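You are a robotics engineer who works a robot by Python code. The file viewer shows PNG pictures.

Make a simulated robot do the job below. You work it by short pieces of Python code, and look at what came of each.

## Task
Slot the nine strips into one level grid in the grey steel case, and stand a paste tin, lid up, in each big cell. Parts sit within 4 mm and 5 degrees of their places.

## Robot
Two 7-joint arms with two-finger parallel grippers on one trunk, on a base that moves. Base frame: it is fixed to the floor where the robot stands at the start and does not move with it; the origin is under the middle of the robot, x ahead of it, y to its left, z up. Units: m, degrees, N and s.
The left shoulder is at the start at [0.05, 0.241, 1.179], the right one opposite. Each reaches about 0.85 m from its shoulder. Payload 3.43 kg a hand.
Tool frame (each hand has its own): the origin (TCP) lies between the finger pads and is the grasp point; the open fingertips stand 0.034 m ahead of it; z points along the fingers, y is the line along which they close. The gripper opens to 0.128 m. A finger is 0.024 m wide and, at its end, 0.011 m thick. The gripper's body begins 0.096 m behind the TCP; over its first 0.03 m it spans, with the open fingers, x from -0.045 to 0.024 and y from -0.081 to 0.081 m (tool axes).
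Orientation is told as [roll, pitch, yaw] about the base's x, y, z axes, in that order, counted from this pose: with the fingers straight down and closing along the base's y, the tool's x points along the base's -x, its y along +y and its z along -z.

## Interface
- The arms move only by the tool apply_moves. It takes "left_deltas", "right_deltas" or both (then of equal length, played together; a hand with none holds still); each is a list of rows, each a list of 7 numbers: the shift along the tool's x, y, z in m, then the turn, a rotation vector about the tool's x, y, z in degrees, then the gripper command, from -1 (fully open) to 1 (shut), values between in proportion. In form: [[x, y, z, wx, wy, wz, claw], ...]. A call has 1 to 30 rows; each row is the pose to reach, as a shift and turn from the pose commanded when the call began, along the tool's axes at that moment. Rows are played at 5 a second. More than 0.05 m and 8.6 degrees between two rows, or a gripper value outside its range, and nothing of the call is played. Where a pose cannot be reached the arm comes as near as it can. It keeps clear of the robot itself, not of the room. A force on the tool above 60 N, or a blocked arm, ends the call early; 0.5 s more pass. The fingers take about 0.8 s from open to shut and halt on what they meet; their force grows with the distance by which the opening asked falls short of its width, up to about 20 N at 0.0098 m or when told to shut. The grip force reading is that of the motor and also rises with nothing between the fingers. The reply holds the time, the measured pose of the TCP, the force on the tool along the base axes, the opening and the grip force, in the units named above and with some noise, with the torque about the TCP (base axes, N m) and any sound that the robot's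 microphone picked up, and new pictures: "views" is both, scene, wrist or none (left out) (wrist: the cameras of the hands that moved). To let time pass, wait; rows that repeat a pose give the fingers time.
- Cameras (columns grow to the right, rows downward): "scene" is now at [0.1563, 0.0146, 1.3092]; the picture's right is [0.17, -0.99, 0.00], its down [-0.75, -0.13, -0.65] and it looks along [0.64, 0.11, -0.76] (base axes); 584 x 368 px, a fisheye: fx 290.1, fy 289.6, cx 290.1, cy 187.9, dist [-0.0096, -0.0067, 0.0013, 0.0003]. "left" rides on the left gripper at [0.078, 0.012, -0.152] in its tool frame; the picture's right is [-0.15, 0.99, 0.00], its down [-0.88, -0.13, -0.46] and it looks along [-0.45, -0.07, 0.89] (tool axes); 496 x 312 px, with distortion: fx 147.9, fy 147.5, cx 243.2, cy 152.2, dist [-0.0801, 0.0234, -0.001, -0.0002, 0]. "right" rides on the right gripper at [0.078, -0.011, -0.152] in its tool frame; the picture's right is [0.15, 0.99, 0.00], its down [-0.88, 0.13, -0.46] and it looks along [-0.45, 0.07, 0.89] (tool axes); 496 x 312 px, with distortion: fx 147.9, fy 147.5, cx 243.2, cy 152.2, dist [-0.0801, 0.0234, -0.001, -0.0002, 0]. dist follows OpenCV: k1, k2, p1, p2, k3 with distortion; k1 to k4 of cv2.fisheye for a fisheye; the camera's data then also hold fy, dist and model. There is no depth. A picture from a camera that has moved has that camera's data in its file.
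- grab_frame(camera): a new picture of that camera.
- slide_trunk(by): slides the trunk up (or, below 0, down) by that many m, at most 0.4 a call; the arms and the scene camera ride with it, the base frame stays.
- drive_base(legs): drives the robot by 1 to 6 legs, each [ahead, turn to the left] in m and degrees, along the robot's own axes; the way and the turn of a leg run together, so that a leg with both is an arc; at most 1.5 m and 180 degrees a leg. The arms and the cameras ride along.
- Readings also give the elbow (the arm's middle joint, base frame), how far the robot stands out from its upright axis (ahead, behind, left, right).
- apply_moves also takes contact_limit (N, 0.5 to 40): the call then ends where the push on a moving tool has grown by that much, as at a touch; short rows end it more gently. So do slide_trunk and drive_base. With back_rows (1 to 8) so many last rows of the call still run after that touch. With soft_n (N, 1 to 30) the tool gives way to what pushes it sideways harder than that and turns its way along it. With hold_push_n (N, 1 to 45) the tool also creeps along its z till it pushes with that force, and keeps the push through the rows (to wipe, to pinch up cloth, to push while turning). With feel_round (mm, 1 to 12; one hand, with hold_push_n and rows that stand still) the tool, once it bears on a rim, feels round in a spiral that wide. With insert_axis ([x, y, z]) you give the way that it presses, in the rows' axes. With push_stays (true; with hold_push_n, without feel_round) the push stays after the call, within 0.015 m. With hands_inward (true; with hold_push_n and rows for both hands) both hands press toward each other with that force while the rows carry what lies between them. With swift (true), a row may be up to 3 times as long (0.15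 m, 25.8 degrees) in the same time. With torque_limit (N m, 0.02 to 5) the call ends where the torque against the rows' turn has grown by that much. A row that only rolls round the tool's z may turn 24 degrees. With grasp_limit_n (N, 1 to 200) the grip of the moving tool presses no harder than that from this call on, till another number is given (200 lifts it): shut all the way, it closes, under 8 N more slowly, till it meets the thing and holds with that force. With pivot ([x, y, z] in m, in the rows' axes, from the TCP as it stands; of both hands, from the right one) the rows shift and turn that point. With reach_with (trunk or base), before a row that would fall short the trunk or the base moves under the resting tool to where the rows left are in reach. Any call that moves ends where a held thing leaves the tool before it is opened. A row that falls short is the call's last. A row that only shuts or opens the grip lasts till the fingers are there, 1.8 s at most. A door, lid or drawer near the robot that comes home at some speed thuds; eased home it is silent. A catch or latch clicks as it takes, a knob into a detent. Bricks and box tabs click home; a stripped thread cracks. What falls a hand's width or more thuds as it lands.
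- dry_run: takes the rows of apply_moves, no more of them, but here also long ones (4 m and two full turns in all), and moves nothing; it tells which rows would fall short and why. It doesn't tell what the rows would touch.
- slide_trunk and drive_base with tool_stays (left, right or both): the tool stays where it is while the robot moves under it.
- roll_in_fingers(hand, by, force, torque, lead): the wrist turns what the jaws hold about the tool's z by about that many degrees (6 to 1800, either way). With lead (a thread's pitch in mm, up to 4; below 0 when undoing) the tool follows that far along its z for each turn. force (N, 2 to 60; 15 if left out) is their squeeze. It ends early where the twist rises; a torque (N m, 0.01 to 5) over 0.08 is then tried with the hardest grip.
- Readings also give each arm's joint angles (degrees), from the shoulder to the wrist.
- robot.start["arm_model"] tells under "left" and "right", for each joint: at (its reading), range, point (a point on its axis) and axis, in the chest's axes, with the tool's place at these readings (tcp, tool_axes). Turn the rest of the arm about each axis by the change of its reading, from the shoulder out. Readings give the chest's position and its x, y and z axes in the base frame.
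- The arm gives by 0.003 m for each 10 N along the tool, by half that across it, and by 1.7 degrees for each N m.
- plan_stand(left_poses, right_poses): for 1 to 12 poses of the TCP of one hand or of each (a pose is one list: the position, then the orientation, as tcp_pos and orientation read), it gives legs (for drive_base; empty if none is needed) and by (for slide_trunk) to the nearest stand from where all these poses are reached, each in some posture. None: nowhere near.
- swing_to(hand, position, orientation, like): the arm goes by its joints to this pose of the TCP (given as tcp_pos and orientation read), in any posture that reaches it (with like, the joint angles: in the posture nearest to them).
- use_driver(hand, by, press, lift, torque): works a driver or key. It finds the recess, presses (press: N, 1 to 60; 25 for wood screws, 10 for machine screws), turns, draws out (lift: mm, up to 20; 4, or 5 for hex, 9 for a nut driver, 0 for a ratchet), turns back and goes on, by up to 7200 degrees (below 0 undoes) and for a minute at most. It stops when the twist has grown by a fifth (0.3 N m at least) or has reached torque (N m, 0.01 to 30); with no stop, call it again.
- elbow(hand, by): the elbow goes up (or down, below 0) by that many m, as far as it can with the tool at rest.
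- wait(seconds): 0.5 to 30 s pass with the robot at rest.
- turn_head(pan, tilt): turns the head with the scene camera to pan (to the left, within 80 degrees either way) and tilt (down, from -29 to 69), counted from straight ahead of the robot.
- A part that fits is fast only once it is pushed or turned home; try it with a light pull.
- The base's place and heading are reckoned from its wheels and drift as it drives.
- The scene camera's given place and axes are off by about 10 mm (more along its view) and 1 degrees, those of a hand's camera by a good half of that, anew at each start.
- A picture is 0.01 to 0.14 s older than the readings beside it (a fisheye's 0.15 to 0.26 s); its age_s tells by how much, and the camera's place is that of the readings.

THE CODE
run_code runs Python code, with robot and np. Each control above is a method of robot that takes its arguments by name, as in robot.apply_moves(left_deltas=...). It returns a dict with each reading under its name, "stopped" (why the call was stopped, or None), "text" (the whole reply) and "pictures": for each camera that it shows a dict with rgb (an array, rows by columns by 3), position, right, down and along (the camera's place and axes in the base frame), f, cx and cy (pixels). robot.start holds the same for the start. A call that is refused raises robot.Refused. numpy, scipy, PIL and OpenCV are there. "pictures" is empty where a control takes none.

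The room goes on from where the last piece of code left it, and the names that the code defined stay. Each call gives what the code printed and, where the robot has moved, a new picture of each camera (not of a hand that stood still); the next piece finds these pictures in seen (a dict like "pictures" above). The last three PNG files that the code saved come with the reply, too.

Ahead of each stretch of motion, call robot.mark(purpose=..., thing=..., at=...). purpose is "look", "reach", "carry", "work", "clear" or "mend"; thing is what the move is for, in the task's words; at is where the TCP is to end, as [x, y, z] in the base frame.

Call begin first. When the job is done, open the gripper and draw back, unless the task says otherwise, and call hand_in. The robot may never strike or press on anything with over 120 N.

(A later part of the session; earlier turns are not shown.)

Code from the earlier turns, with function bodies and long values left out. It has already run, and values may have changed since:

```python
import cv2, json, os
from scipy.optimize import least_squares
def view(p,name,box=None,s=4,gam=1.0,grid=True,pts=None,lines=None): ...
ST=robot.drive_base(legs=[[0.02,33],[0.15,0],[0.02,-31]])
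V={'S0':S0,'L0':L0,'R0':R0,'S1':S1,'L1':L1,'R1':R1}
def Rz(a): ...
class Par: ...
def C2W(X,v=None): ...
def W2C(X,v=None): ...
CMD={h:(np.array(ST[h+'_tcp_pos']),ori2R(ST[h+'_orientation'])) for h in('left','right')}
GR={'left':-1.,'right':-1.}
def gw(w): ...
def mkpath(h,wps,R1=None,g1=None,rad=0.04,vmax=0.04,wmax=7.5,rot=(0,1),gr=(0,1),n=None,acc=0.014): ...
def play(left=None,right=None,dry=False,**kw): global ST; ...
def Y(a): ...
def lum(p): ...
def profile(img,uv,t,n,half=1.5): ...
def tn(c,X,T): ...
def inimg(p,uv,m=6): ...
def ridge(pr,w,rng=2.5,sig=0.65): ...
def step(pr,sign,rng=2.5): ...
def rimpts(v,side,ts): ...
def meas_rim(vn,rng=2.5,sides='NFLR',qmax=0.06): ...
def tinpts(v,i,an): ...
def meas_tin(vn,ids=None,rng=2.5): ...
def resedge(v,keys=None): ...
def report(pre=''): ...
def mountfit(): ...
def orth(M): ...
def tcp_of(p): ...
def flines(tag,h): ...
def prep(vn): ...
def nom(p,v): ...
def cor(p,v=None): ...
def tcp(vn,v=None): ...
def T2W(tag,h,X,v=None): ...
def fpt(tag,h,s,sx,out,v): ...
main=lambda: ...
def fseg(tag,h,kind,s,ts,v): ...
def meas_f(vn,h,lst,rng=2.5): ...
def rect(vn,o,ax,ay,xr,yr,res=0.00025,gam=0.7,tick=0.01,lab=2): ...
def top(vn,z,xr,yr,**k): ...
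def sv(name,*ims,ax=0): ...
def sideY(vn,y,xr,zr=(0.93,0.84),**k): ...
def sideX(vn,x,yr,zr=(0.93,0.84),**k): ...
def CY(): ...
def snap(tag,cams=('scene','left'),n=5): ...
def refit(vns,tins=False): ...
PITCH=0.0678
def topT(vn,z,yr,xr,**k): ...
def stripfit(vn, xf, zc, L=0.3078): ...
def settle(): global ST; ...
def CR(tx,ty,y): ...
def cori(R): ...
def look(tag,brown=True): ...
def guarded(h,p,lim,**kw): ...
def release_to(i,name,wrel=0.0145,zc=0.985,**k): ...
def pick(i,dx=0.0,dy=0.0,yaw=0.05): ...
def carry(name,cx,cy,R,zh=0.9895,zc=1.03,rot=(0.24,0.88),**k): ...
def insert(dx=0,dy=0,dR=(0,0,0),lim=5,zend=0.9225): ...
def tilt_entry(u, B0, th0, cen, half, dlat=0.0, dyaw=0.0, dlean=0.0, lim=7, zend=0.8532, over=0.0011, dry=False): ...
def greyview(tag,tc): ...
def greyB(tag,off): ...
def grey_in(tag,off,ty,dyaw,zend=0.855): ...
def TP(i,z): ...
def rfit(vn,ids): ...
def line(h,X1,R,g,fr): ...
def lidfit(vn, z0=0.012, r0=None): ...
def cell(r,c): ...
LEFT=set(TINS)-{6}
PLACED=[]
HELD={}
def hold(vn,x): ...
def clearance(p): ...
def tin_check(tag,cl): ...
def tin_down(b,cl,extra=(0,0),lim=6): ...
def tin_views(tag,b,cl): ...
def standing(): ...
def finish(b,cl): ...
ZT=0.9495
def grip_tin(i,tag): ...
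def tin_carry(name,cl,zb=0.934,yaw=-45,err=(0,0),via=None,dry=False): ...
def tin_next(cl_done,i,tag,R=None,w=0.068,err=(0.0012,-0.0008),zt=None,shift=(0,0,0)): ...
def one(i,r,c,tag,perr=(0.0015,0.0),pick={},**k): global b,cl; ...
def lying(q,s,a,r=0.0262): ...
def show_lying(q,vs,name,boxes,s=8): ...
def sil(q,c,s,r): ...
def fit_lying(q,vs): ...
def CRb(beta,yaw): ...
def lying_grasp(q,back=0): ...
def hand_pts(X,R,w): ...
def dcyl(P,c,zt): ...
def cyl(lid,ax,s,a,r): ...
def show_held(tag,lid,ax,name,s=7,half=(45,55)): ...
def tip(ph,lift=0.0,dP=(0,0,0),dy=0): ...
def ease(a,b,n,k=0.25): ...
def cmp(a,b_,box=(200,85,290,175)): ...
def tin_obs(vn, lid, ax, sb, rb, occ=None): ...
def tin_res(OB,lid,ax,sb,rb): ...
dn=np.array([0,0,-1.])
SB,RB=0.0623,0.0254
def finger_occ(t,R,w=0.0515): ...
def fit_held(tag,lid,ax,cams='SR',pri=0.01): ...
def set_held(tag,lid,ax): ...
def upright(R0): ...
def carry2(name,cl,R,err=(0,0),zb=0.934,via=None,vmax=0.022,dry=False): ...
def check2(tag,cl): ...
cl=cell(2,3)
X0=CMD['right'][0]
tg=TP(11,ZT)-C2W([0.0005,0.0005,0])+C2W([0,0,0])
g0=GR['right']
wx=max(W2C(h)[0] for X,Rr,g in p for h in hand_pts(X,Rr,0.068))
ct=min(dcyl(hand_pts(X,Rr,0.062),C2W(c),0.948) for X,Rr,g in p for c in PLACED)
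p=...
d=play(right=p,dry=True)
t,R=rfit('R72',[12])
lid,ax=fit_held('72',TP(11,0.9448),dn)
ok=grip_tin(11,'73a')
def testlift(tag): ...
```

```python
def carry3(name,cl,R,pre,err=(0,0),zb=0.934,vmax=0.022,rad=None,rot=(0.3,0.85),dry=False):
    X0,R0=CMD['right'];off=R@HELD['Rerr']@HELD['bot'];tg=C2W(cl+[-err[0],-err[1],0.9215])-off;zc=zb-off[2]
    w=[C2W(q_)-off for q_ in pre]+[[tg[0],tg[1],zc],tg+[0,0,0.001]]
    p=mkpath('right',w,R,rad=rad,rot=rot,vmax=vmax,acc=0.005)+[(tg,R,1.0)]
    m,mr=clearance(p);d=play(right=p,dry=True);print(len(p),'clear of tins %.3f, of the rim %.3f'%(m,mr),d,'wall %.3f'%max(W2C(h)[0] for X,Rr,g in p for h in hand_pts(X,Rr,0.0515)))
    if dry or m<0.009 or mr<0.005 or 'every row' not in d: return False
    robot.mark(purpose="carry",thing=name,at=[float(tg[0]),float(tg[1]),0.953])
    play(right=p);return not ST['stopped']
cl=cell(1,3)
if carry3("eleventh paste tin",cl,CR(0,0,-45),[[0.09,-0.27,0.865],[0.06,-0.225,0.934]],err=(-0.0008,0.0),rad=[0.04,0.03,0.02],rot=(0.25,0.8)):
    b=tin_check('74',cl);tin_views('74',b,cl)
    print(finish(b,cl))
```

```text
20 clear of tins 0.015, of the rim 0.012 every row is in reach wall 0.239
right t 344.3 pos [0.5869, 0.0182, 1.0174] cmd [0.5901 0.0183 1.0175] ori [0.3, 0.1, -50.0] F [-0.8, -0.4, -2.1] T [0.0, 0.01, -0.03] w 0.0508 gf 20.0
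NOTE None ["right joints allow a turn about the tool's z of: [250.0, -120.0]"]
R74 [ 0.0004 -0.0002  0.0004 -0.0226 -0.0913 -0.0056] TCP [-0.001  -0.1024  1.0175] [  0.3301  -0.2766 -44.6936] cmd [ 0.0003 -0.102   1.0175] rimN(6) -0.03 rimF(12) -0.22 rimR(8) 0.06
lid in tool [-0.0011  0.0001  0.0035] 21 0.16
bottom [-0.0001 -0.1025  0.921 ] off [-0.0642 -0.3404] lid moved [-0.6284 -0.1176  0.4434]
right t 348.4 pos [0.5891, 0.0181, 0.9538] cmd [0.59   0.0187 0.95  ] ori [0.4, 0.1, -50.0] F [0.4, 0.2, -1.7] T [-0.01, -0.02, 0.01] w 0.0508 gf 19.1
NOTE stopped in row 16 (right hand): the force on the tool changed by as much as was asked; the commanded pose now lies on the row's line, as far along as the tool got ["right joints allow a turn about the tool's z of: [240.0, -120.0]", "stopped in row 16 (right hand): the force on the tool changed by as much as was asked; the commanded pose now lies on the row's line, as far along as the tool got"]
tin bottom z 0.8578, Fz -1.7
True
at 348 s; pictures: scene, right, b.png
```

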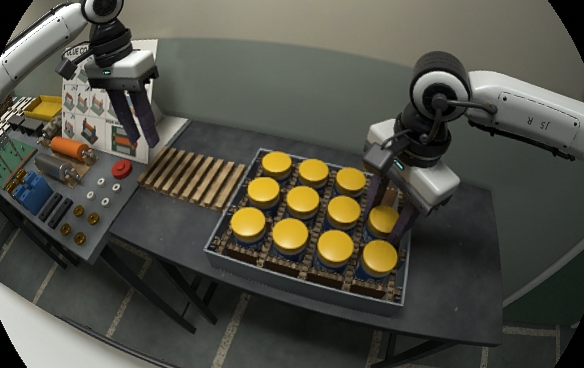

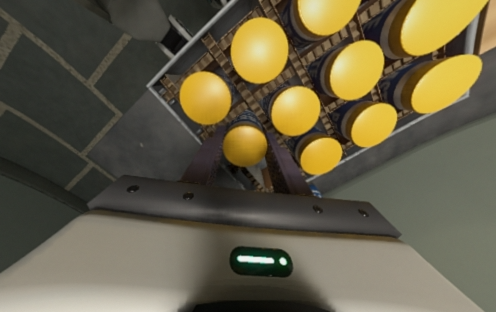

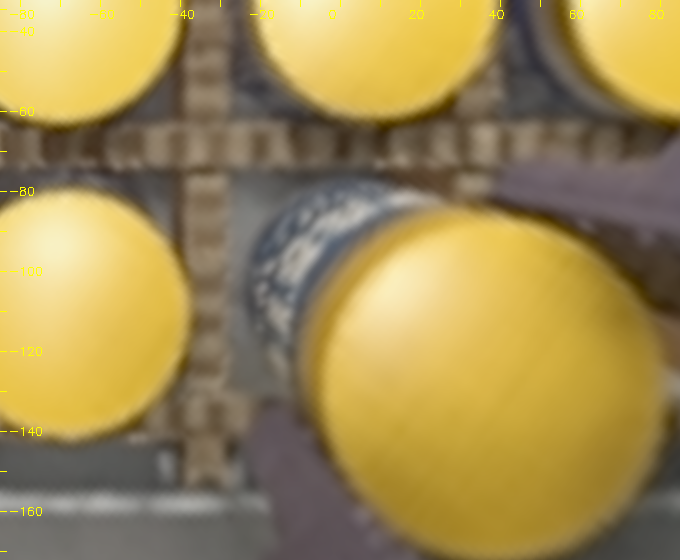

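```python
X0=CMD['right'][0];R=CRb(-15,0);lidc=W2C(TP(12,0.9448));d15=np.array([-np.sin(np.radians(15)),0,np.cos(np.radians(15))])
tg=C2W(lidc+[0,0,-0.006]+0.0125*d15+[0.0008,0,0])
g0=GR['right'];GR['right']=gw(0.062)
p=mkpath('right',[[X0[0],X0[1],1.017],[tg[0]-0.012,tg[1],1.017],tg],R,gw(0.070),rad=0.026,rot=(0.2,0.75),gr=(0.2,0.4),vmax=0.03,acc=0.007)
GR['right']=g0;d=play(right=p,dry=True)
wx=max(W2C(h)[0] for X,Rr,g in p for h in hand_pts(X,Rr,0.07));ct=min(dcyl(hand_pts(X,Rr,0.062),C2W(c),0.948) for X,Rr,g in p for c in PLACED+[cl])
print(len(p),d,'wall %.3f placed %.4f'%(wx,ct),min(dcyl(hand_pts(X,Rr,0.07),TP(12,0),0.9448) for X,Rr,g in p))
assert 'every row' in d and wx<0.238 and ct>0.003
PLACED.append(cl)
robot.mark(purpose="clear",thing="eleventh paste tin",at=[float(X0[0]),float(X0[1]),1.017])
play(right=[(*CMD['right'],gw(0.062))])
robot.mark(purpose="reach",thing="twelfth paste tin",at=[float(v) for v in tg])
play(right=p)
snap('75',('scene','right'));refit(['S75']);t,R=rfit('R75',[]);lid,ax=fit_held('75',TP(12,0.9448),dn);show_held('75',lid,ax,'b.png')
```

```text
14 every row is in reach wall 0.225 placed 0.0065 0.009043580899155624
right t 349.1 pos [0.5891, 0.0182, 0.9539] cmd [0.59   0.0187 0.9538] ori [0.3, 0.1, -50.0] F [-0.6, -0.1, -0.3] T [0.03, 0.03, 0.02] w 0.0616 gf 0.0
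NOTE None ["right joints allow a turn about the tool's z of: [240.0, -120.0]"]
right t 352.3 pos [0.7919, 0.0194, 0.949] cmd [0.7941 0.0183 0.9509] ori [0.1, -15.2, -5.5] F [0.3, 0.1, 0.5] T [-0.03, 0.01, -0.01] w 0.0705 gf 0.1
NOTE None ["right joints allow a turn about the tool's z of: [290.0, -50.0]"]
S75 [ 0.0001 -0.0001 -0.     -0.019  -0.0133 -0.0179] rimN(24) -0.04 rimF(12) 0.11 rimL(7) 0.00 rimR(15) 0.08
R75 [0. 0. 0. 0. 0. 0.] TCP [ 0.2017 -0.0825  0.9497] [  0.0292 -15.2502  -0.1083] cmd [ 0.2035 -0.0832  0.9509] 
SR lid [ 0.205  -0.0836  0.9463] foot [ 0.205  -0.0833  0.8533] tilt [-0.   0.2] [15, 20] res 0.06 in tool [-0.0023 -0.001   0.0041] [0.2633 0.0016 0.9647]
at 352 s; pictures: scene, right, b.png
```

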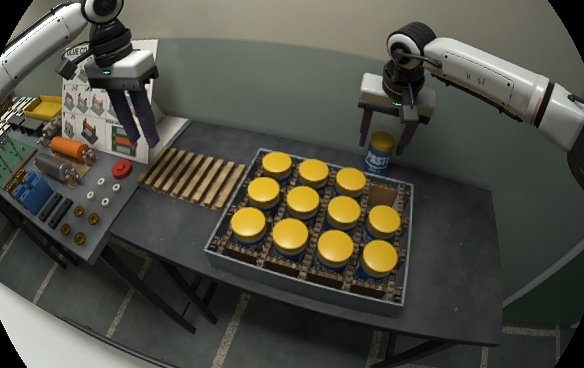

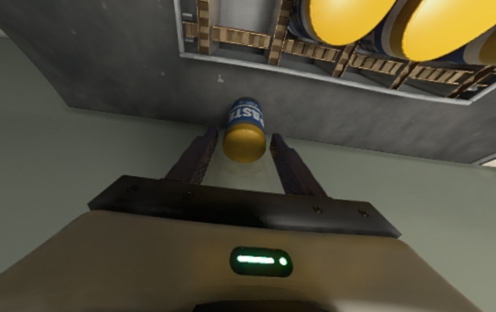

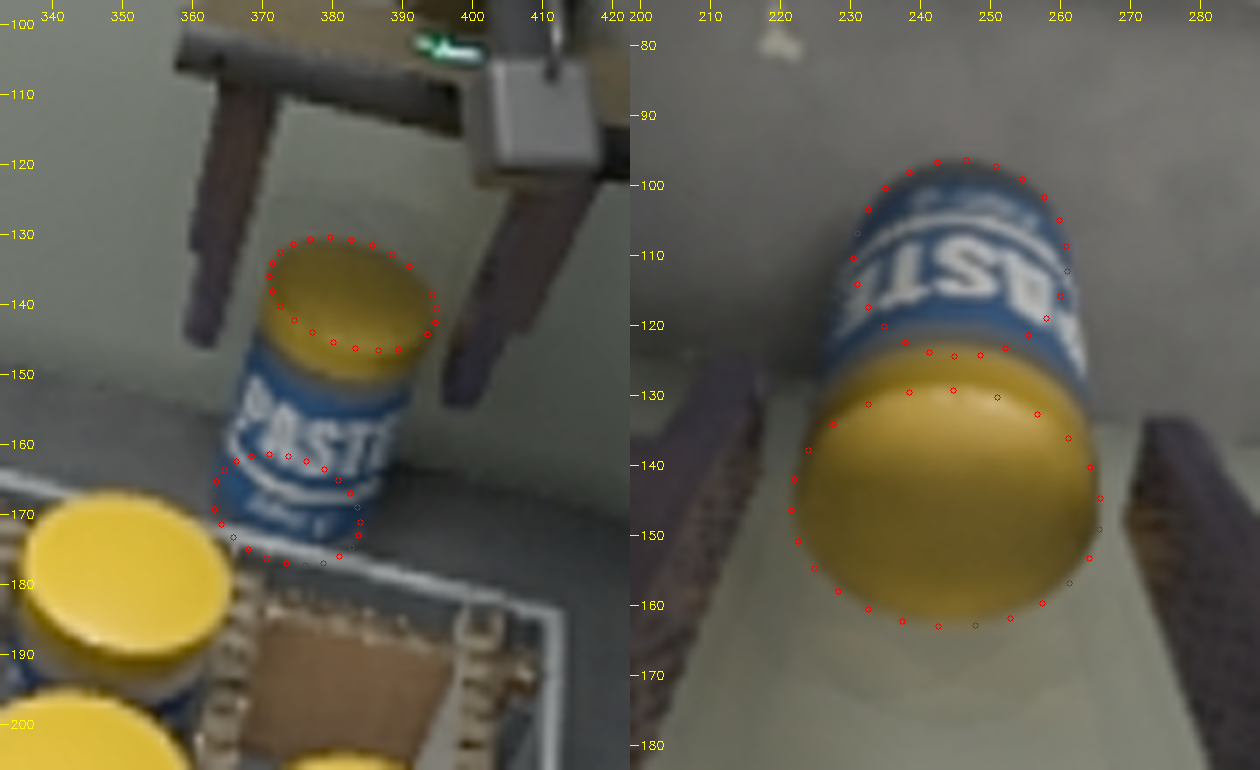

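```python
X0,R0=CMD['right'];X1=X0+C2W([0.0003,-0.0006,0.002])-C2W([0,0,0])
play(right=[(X1,R0,GR['right']),(X1,R0,1.0)]);LEFT.discard(12)
if ST['right_gripper_width']>0.054 or ST['right_grip_force']<18: play(right=[(X1,R0,1.0)])
snap('76a',('scene','right'));refit(['S76a']);t,R=rfit('R76a',[]);lid,ax=fit_held('76a',TP(12,0.9448),dn);set_held('76a',lid,dn)
robot.mark(purpose="carry",thing="twelfth paste tin",at=[float(v) for v in C2W(cell(0,3)+[0,0,0.955])])
play(right=[(X1+[0,0,z],R0,1.0) for z in(0.001,0.003,0.005,0.005,0.005,0.005)])
snap('76b',('scene','right'));refit(['S76b']);t,R=rfit('R76b',[]);lid,ax=fit_held('76b',t+R@HELD['lid'],R@HELD['axis']);cmp('R76a','R76b')
```

```text
right t 353.7 pos [0.7925, 0.0176, 0.953] cmd [0.7944 0.0176 0.9529] ori [0.2, -15.3, -5.4] F [-0.3, -1.3, 0.4] T [0.04, 0.01, -0.05] w 0.0514 gf 19.6
NOTE None ["right joints allow a turn about the tool's z of: [290.0, -50.0]"]
S76a [ 0.0001 -0.0001 -0.     -0.0228 -0.0107 -0.0176] rimN(24) -0.01 rimF(13) 0.09 rimL(7) -0.01 rimR(17) 0.10
R76a [0. 0. 0. 0. 0. 0.] TCP [ 0.2019 -0.084   0.9527] [  0.0841 -15.3233  -0.1041] cmd [ 0.2038 -0.0838  0.9529] 
SR lid [ 0.2054 -0.0835  0.9459] foot [ 0.2054 -0.0824  0.8529] tilt [-0.   0.7] [12, 17] res 0.07 in tool [-0.0016  0.0004  0.0075] [0.2648 0.0099 0.9643]
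right t 355.0 pos [0.7923, 0.0184, 0.957] cmd [0.7944 0.0176 0.9579] ori [0.1, -15.2, -5.4] F [-0.1, -0.7, -2.0] T [-0.02, 0.01, 0.01] w 0.0514 gf 20.2
NOTE None ["right joints allow a turn about the tool's z of: [290.0, -50.0]"]
S76b [ 0.0001 -0.0001 -0.     -0.0208 -0.0134 -0.0208] rimN(24) 0.01 rimF(12) 0.11 rimL(8) 0.05 rimR(18) 0.04
R76b [0. 0. 0. 0. 0. 0.] TCP [ 0.2019 -0.0837  0.9577] [  0.0385 -15.2226  -0.1013] cmd [ 0.2038 -0.0838  0.9579] 
SR lid [ 0.2057 -0.0835  0.9505] foot [ 0.2055 -0.0836  0.8575] tilt [-0.2 -0.1] [13, 20] res 0.07 in tool [-0.0018  0.0002  0.008 ] [ 0.2654 -0.0027  0.9641]
at 355 s; pictures: scene, right, a.png
```

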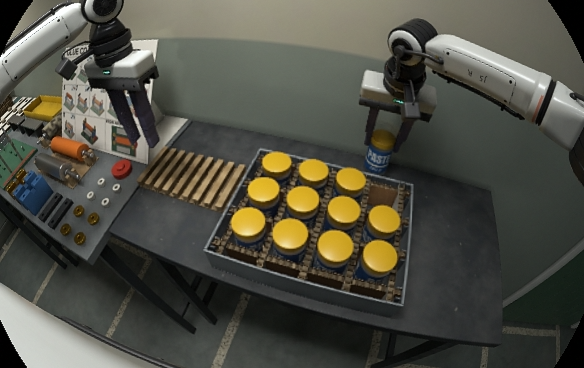

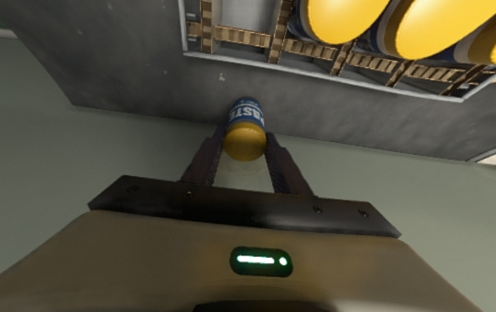

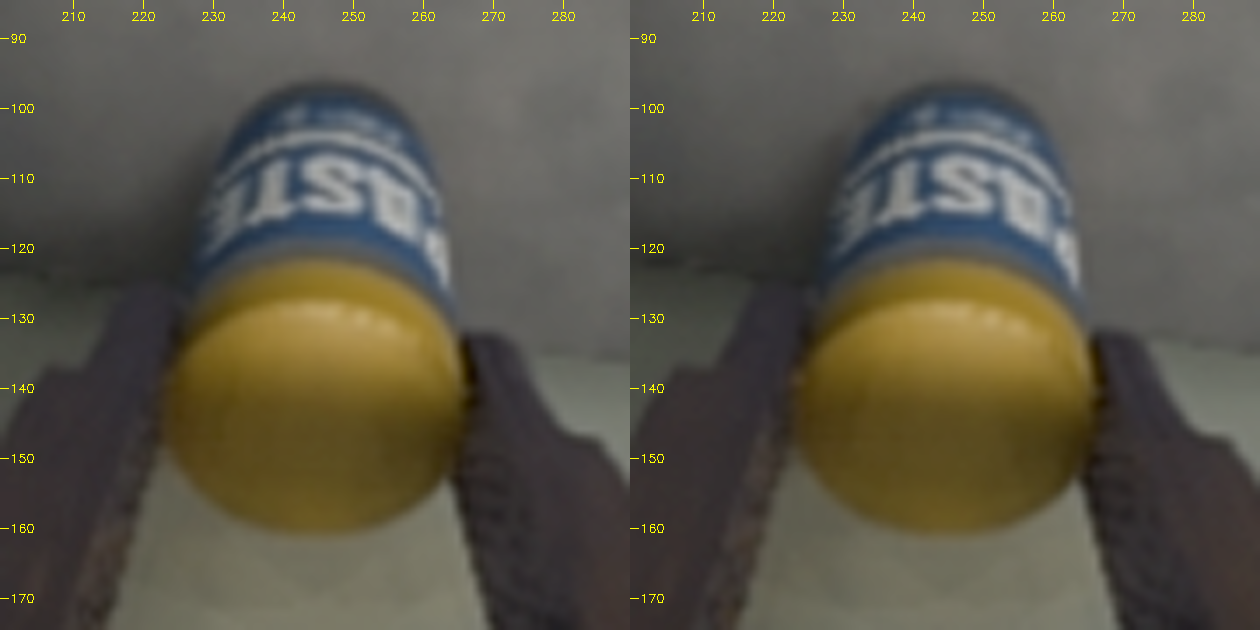

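```python
set_held('76b',lid,dn);cl=cell(0,3);R=Rz(-45)@CMD['right'][1]
off=R@HELD['Rerr']@HELD['bot'];Xs=C2W(cl+[0,0,0.855])-off
print('at the seat: tins',[round(dcyl(hand_pts(Xs,R,0.062),C2W(c),0.948),4) for c in PLACED[6:]],'lowest finger z %.4f'%hand_pts(Xs,R,0.062)[:,2].min())
f0=W2C(CMD['right'][0]+CMD['right'][1]@HELD['Rerr']@HELD['bot'])
args=dict(pre=[[f0[0]-0.008,f0[1]-0.002,0.936],[0.13,-0.102,0.934]],err=(-0.0015,0.0),rad=[0.025,0.03,0.02],rot=(0.4,0.9),vmax=0.02)
carry3("twelfth paste tin",cl,R,dry=True,**args)
```

```text
at the seat: tins [np.float64(0.0067), np.float64(0.0581), np.float64(0.0987), np.float64(0.0631), np.float64(0.0066)] lowest finger z 0.9190
16 clear of tins 0.015, of the rim 0.013 every row is in reach wall 0.225
at 355 s; pictures: scene
```

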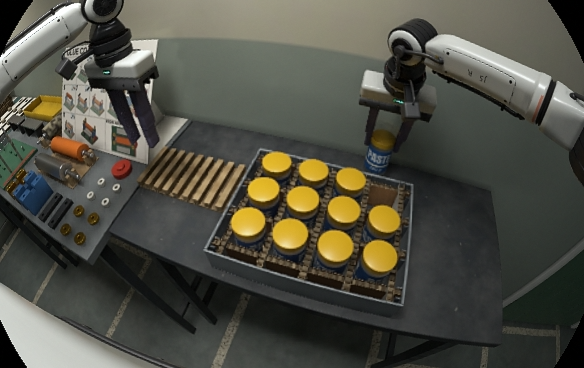

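```python
if carry3("twelfth paste tin",cl,R,**args): b=check2('77',cl);sv('a.png',top('R77',0.914,(cl[0]-0.085,cl[0]+0.085),(cl[1]+0.07,cl[1]-0.07),res=.00025))
```

```text
16 clear of tins 0.015, of the rim 0.013 every row is in reach wall 0.225
right t 358.4 pos [0.6559, 0.0145, 1.0218] cmd [0.6561 0.0146 1.0217] ori [0.5, -15.0, -50.4] F [-0.5, -0.5, -2.5] T [0.03, -0.03, -0.03] w 0.0514 gf 20.2
NOTE None ["right joints allow a turn about the tool's z of: [230.0, -110.0]"]
S77 [ 0.0001 -0.0001  0.     -0.0293 -0.0164 -0.0063] rimN(24) 0.00 rimF(8) 0.01 rimL(7) 0.01 rimR(14) 0.00
R77 [-0.     -0.0002  0.0001 -0.033  -0.0003 -0.0064] TCP [ 0.0657 -0.0998  1.0225] [-10.4982 -10.8422 -46.0622] cmd [ 0.0664 -0.0996  1.0217] rimR(3) 0.24
R lid [ 0.0683 -0.1027  1.0154] foot [ 0.0676 -0.1026  0.9224] tilt [-0.4  0. ] [18, 3] res 0.06 in tool [-0.0019 -0.0003  0.0078] [ 0.2647 -0.011   0.9643]
SR lid [ 0.0682 -0.1028  1.0156] foot [ 0.0678 -0.1036  0.9226] tilt [-0.2 -0.5] [26, 17] res 0.18 in tool [-0.002  -0.0004  0.0077] [ 0.2566 -0.0157  0.9664]
foot off [ 0.0315 -1.3765] by the hand alone [  1.0047   0.5009 922.2968]
at 358 s; pictures: scene, right, b.png, a.png
```

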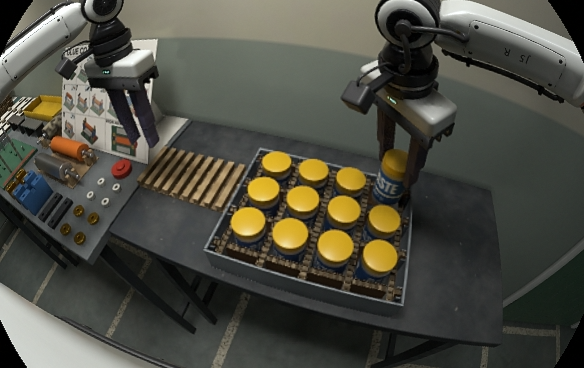

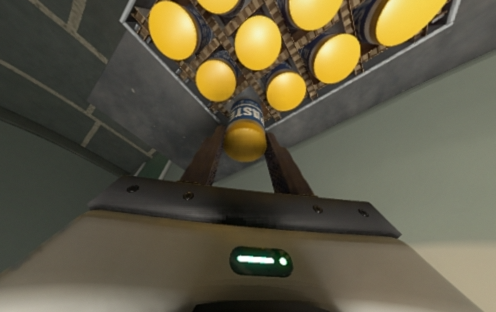

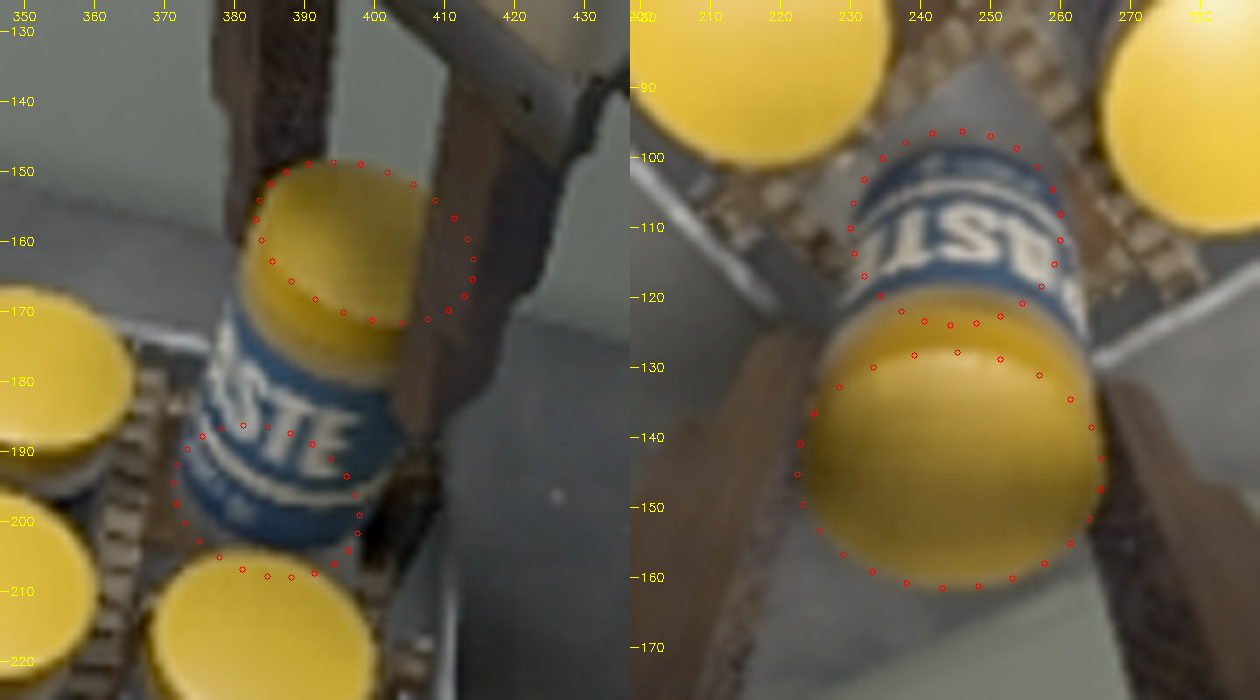

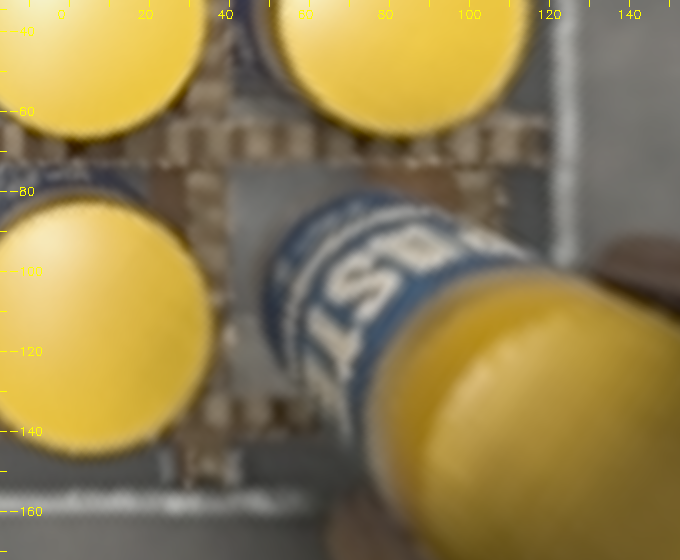

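```python
b=np.array([0.0678,-0.1028,0.9222])
tin_down(b,cl,extra=(0.0,0))
X,R=CMD['right'];print('foot z',ST['right_tcp_pos'][2]+(R@HELD['Rerr']@HELD['bot'])[2])
```

```text
right t 362.4 pos [0.6548, 0.0153, 0.9564] cmd [0.6562 0.0152 0.953 ] ori [0.3, -15.2, -50.3] F [-0.2, -0.6, -0.2] T [-0.05, 0.01, 0.02] w 0.0514 gf 19.9
NOTE stopped in row 16 (right hand): the force on the tool changed by as much as was asked; the commanded pose now lies on the row's line, as far along as the tool got ["right joints allow a turn about the tool's z of: [220.0, -110.0]", "stopped in row 16 (right hand): the force on the tool changed by as much as was asked; the commanded pose now lies on the row's line, as far along as the tool got"]
foot z 0.8561825236918705
at 362 s; pictures: scene, right
```

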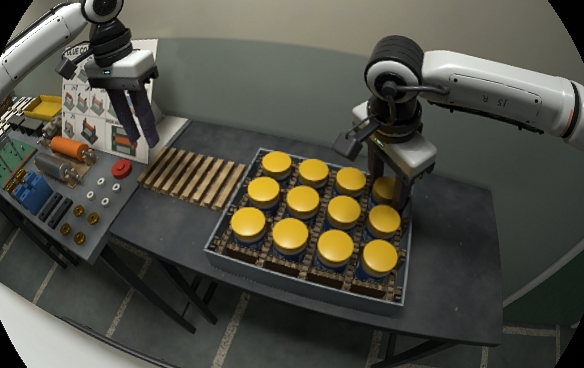

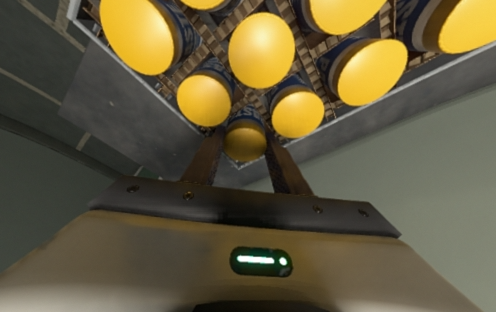

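```python
X0,R0=CMD['right'];end=C2W([0.0,-0.26,1.08])
g0=GR['right'];GR['right']=gw(0.062)
p=mkpath('right',[[X0[0],X0[1],1.04],end],CRb(-15,-70),-1.0,rad=0.035,rot=(0.35,1),gr=(0.4,0.8),vmax=0.03,acc=0.007)
GR['right']=g0
pl=[(*CMD['left'],GR['left'] if i<len(p)//2 else -1.0) for i in range(len(p))]
d=play(left=pl,right=p,dry=True);print(len(p),d,min(dcyl(hand_pts(X,Rr,0.064*(1-g)),C2W(c),0.948) for X,Rr,g in p for c in PLACED+[cl]),max(W2C(h)[0] for X,Rr,g in p for h in hand_pts(X,Rr,0.07)))
assert 'every row' in d
PLACED.append(cl)
robot.mark(purpose="clear",thing="twelfth paste tin",at=[float(v) for v in end])
play(right=[(*CMD['right'],gw(0.062))])
play(left=pl,right=p)
snap('78',('scene','right','left'));refit(['S78','R78','L78'])
view(V['S78'],'a.png',box=(190,130,430,330),s=5,gam=0.75,grid=False)
view(V['R78'],'b.png',s=2,gam=0.75,grid=False);view(V['L78'],'c.png',s=2,gam=0.75,grid=False)
```

```text
11 every row is in reach 0.004053715714622555 0.1368583320432326
right t 363.2 pos [0.6548, 0.0153, 0.9563] cmd [0.6562 0.0152 0.9564] ori [0.3, -15.2, -50.3] F [0.2, -1.2, 0.6] T [-0.01, 0.02, -0.01] w 0.0623 gf 0.0
NOTE None ["right joints allow a turn about the tool's z of: [220.0, -110.0]"]
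left t 365.9 pos [0.6303, 0.4567, 1.0309] cmd [0.6306 0.4585 1.03  ] ori [-0.3, 0.0, -5.5] F [-0.2, -0.1, -1.1] T [0.01, -0.04, 0.0] w 0.1279 gf 0.2
right t 365.9 pos [0.5747, -0.1398, 1.0789] cmd [ 0.5752 -0.139   1.08  ] ori [0.1, -14.6, -75.5] F [0.1, 0.2, -0.7] T [-0.01, -0.01, -0.04] w 0.1269 gf 0.1
NOTE None ["left joints allow a turn about the tool's z of: [200.0, -140.0]", "right joints allow a turn about the tool's z of: [210.0, -130.0]"]
S78 [ 0.0001 -0.0001 -0.     -0.0178 -0.0104 -0.0139] rimN(24) -0.01 rimF(9) 0.09 rimL(9) 0.01 rimR(18) 0.01
R78 [ 0.      0.0002  0.      0.0254 -0.0024  0.0033] rimR(6) -0.09
L78 [-0.0001  0.0004 -0.0005  0.1228  0.0231 -0.0292] rimN(15) -0.08 rimF(11) 0.08 rimL(19) -0.07
at 366 s; pictures: scene, right, left, a.png, b.png, c.png
```

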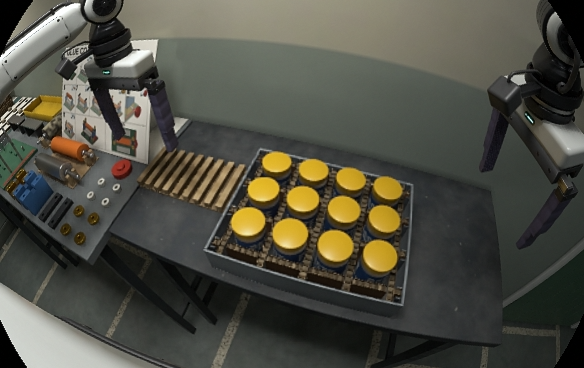

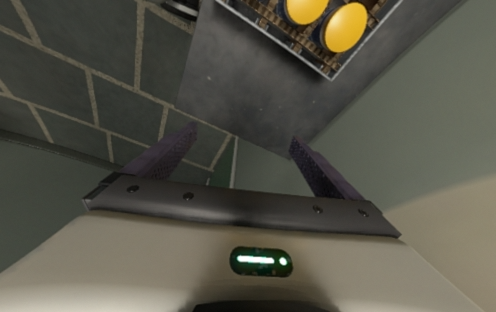

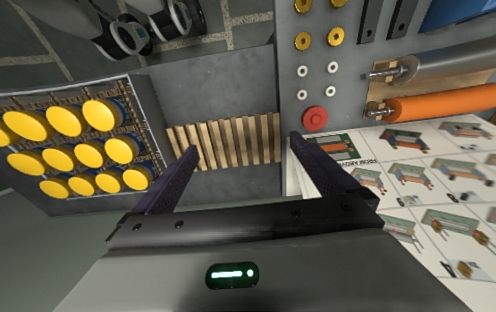

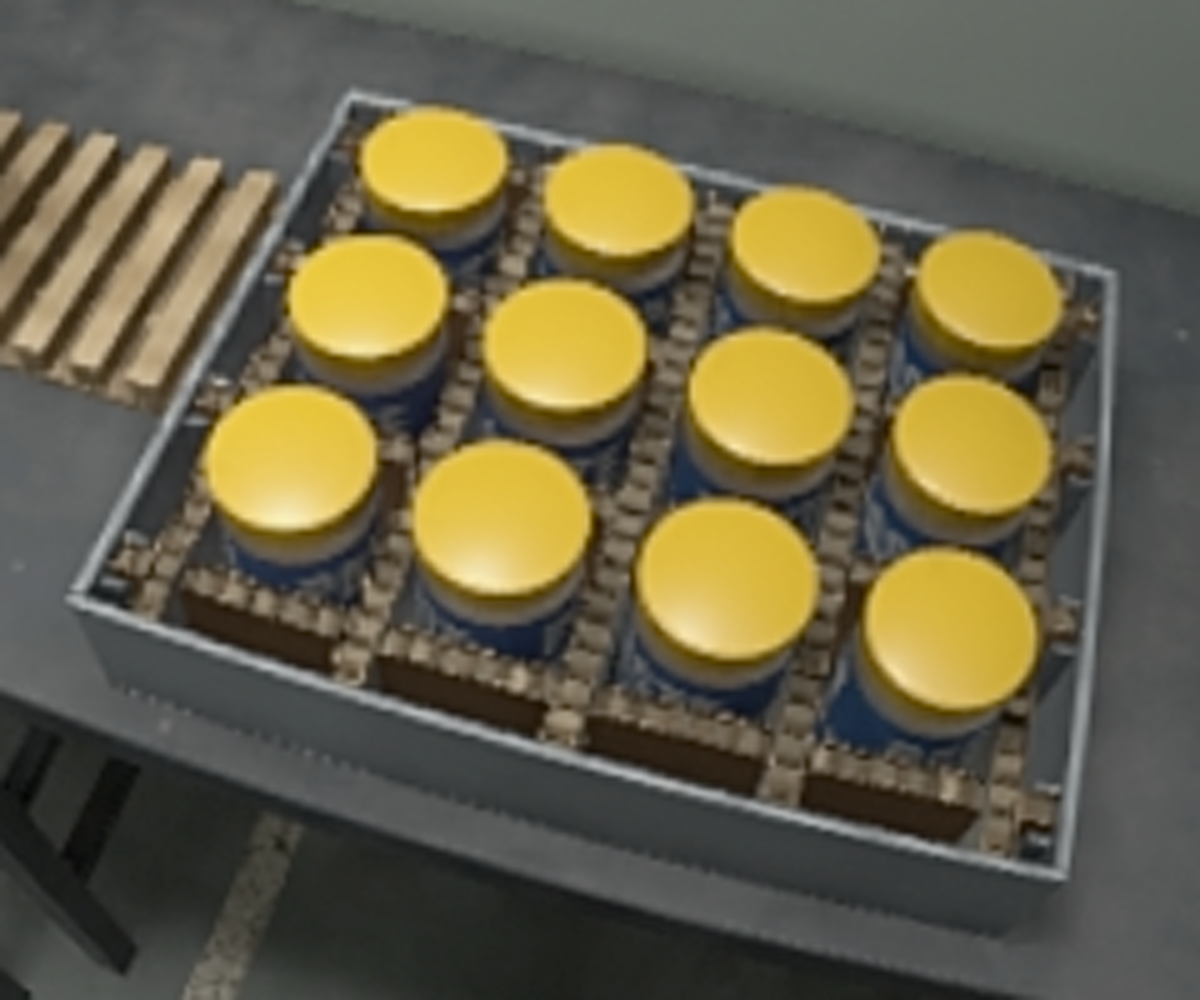

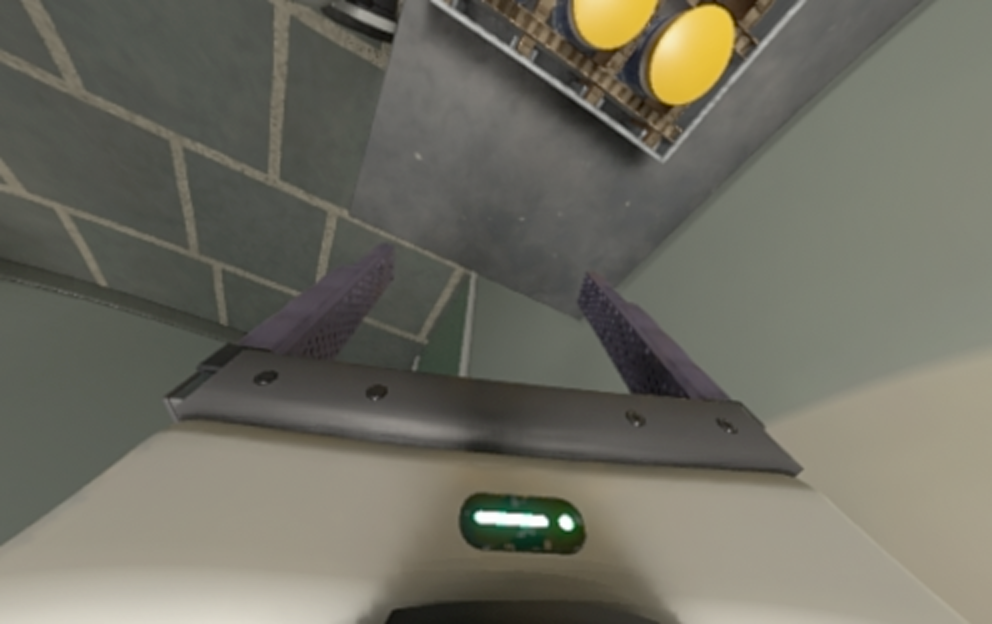

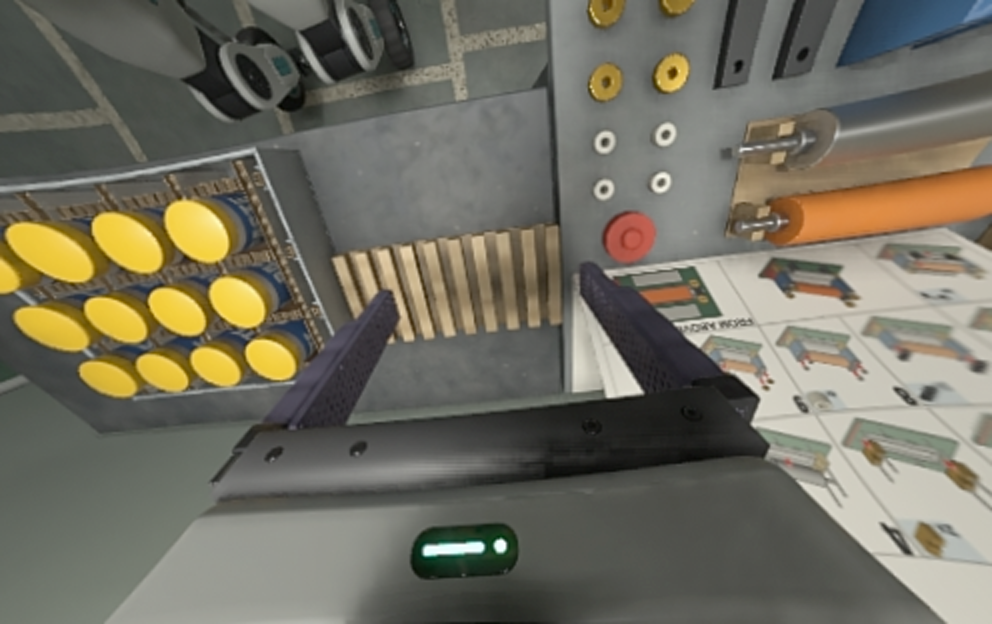

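```python
for r in range(3):
    row=[]
    for c_ in range(4):
        x=C2W(cell(r,c_)+[0,0,0.948])
        for it in range(2):
            OB=[o for vn in('S78','L78','R78') if (x-cor(V[vn])['position'])@cor(V[vn])['along']>0.55*np.linalg.norm(x-cor(V[vn])['position']) for o in tin_obs(vn,x,dn,SB,RB) if o[1]==0]
            S=least_squares(lambda y:np.r_[tin_res(OB,y,dn,SB,RB),(y[2]-0.948)/0.01],x,loss='soft_l1',x_scale=.001);x=S.x
        e=(W2C(x)-cell(r,c_))*1000;row.append('(%+.1f %+.1f z%.1f n%d)'%(*e,len(OB)))
    print(*row)
im=top('S78',0.914,(-0.135,0.135),(0.17,-0.17),res=.0004)
for k in range(4): 
    u_=int((( -1.5+k)*PITCH+0.135)/.0004);cv2.line(im,(u_,0),(u_,im.shape[0]),(0,255,0),1)
for k in range(5):
    v_=int((0.17-((2-k)*PITCH-0.0005))/.0004);cv2.line(im,(0,v_),(im.shape[1],v_),(0,255,0),1)
im2=top('L78',0.914,(-0.135,0.135),(0.17,-0.17),res=.0004)
for k in range(4): 
    u_=int((( -1.5+k)*PITCH+0.135)/.0004);cv2.line(im2,(u_,0),(u_,im.shape[0]),(0,255,0),1)
for k in range(5):
    v_=int((0.17-((2-k)*PITCH-0.0005))/.0004);cv2.line(im2,(0,v_),(im.shape[1],v_),(0,255,0),1)
sv('a.png',im,im2,ax=1)
```

```text
(-1.4 -0.0 z949.3 n72) (+0.1 -0.5 z949.2 n72) (+0.4 -0.4 z948.9 n72) (-0.2 +0.3 z948.9 n102)
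(-0.9 -0.3 z949.4 n72) (-0.0 -0.3 z949.1 n72) (-0.2 -0.8 z948.9 n72) (-0.2 -0.0 z950.3 n50)
(-0.8 -0.7 z949.1 n72) (-0.6 -0.2 z949.0 n72) (-0.4 -1.7 z948.1 n36) (+1.3 -2.0 z947.9 n36)
at 366 s; pictures: a.png
```

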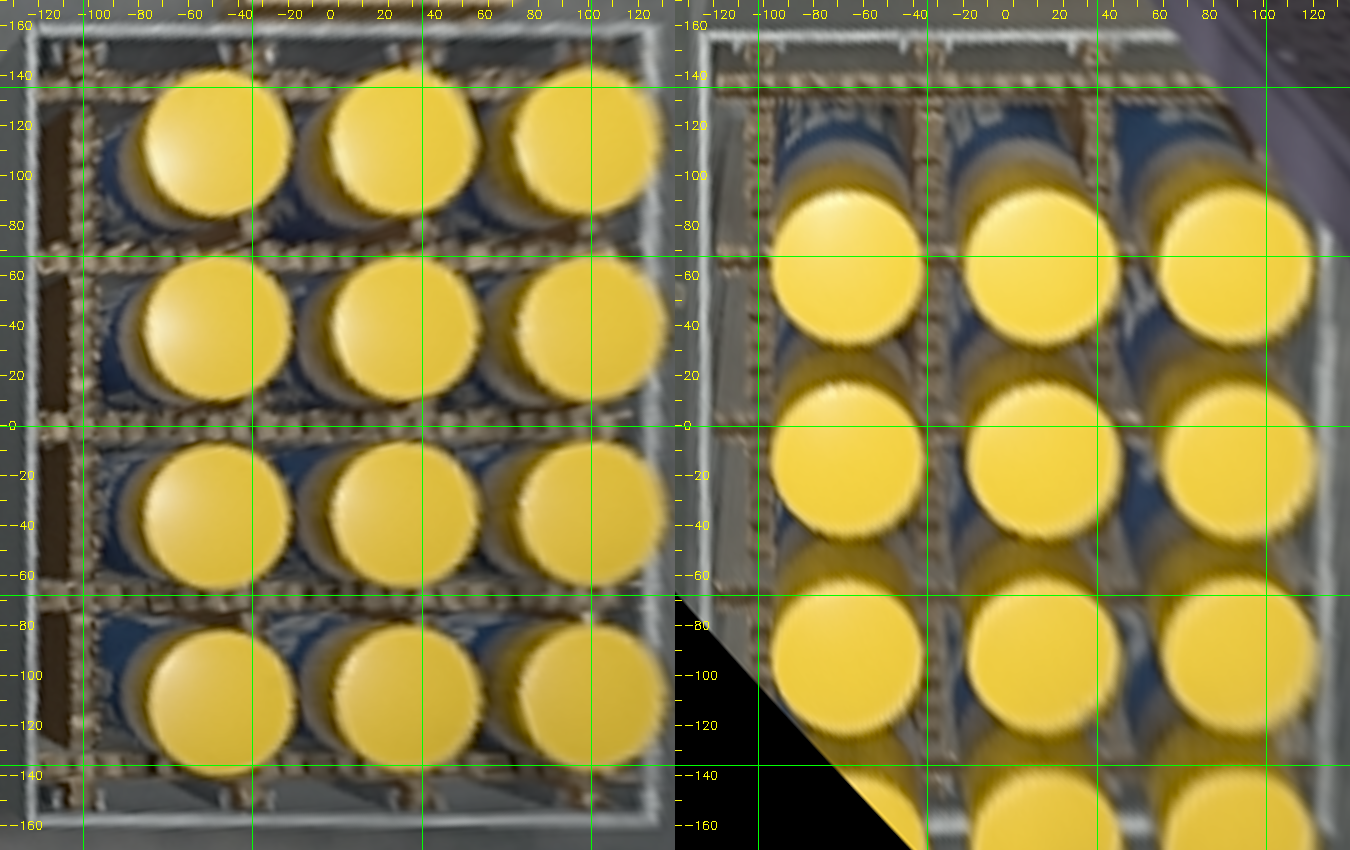

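Request:
hand_in()

```text
Handed in.
```

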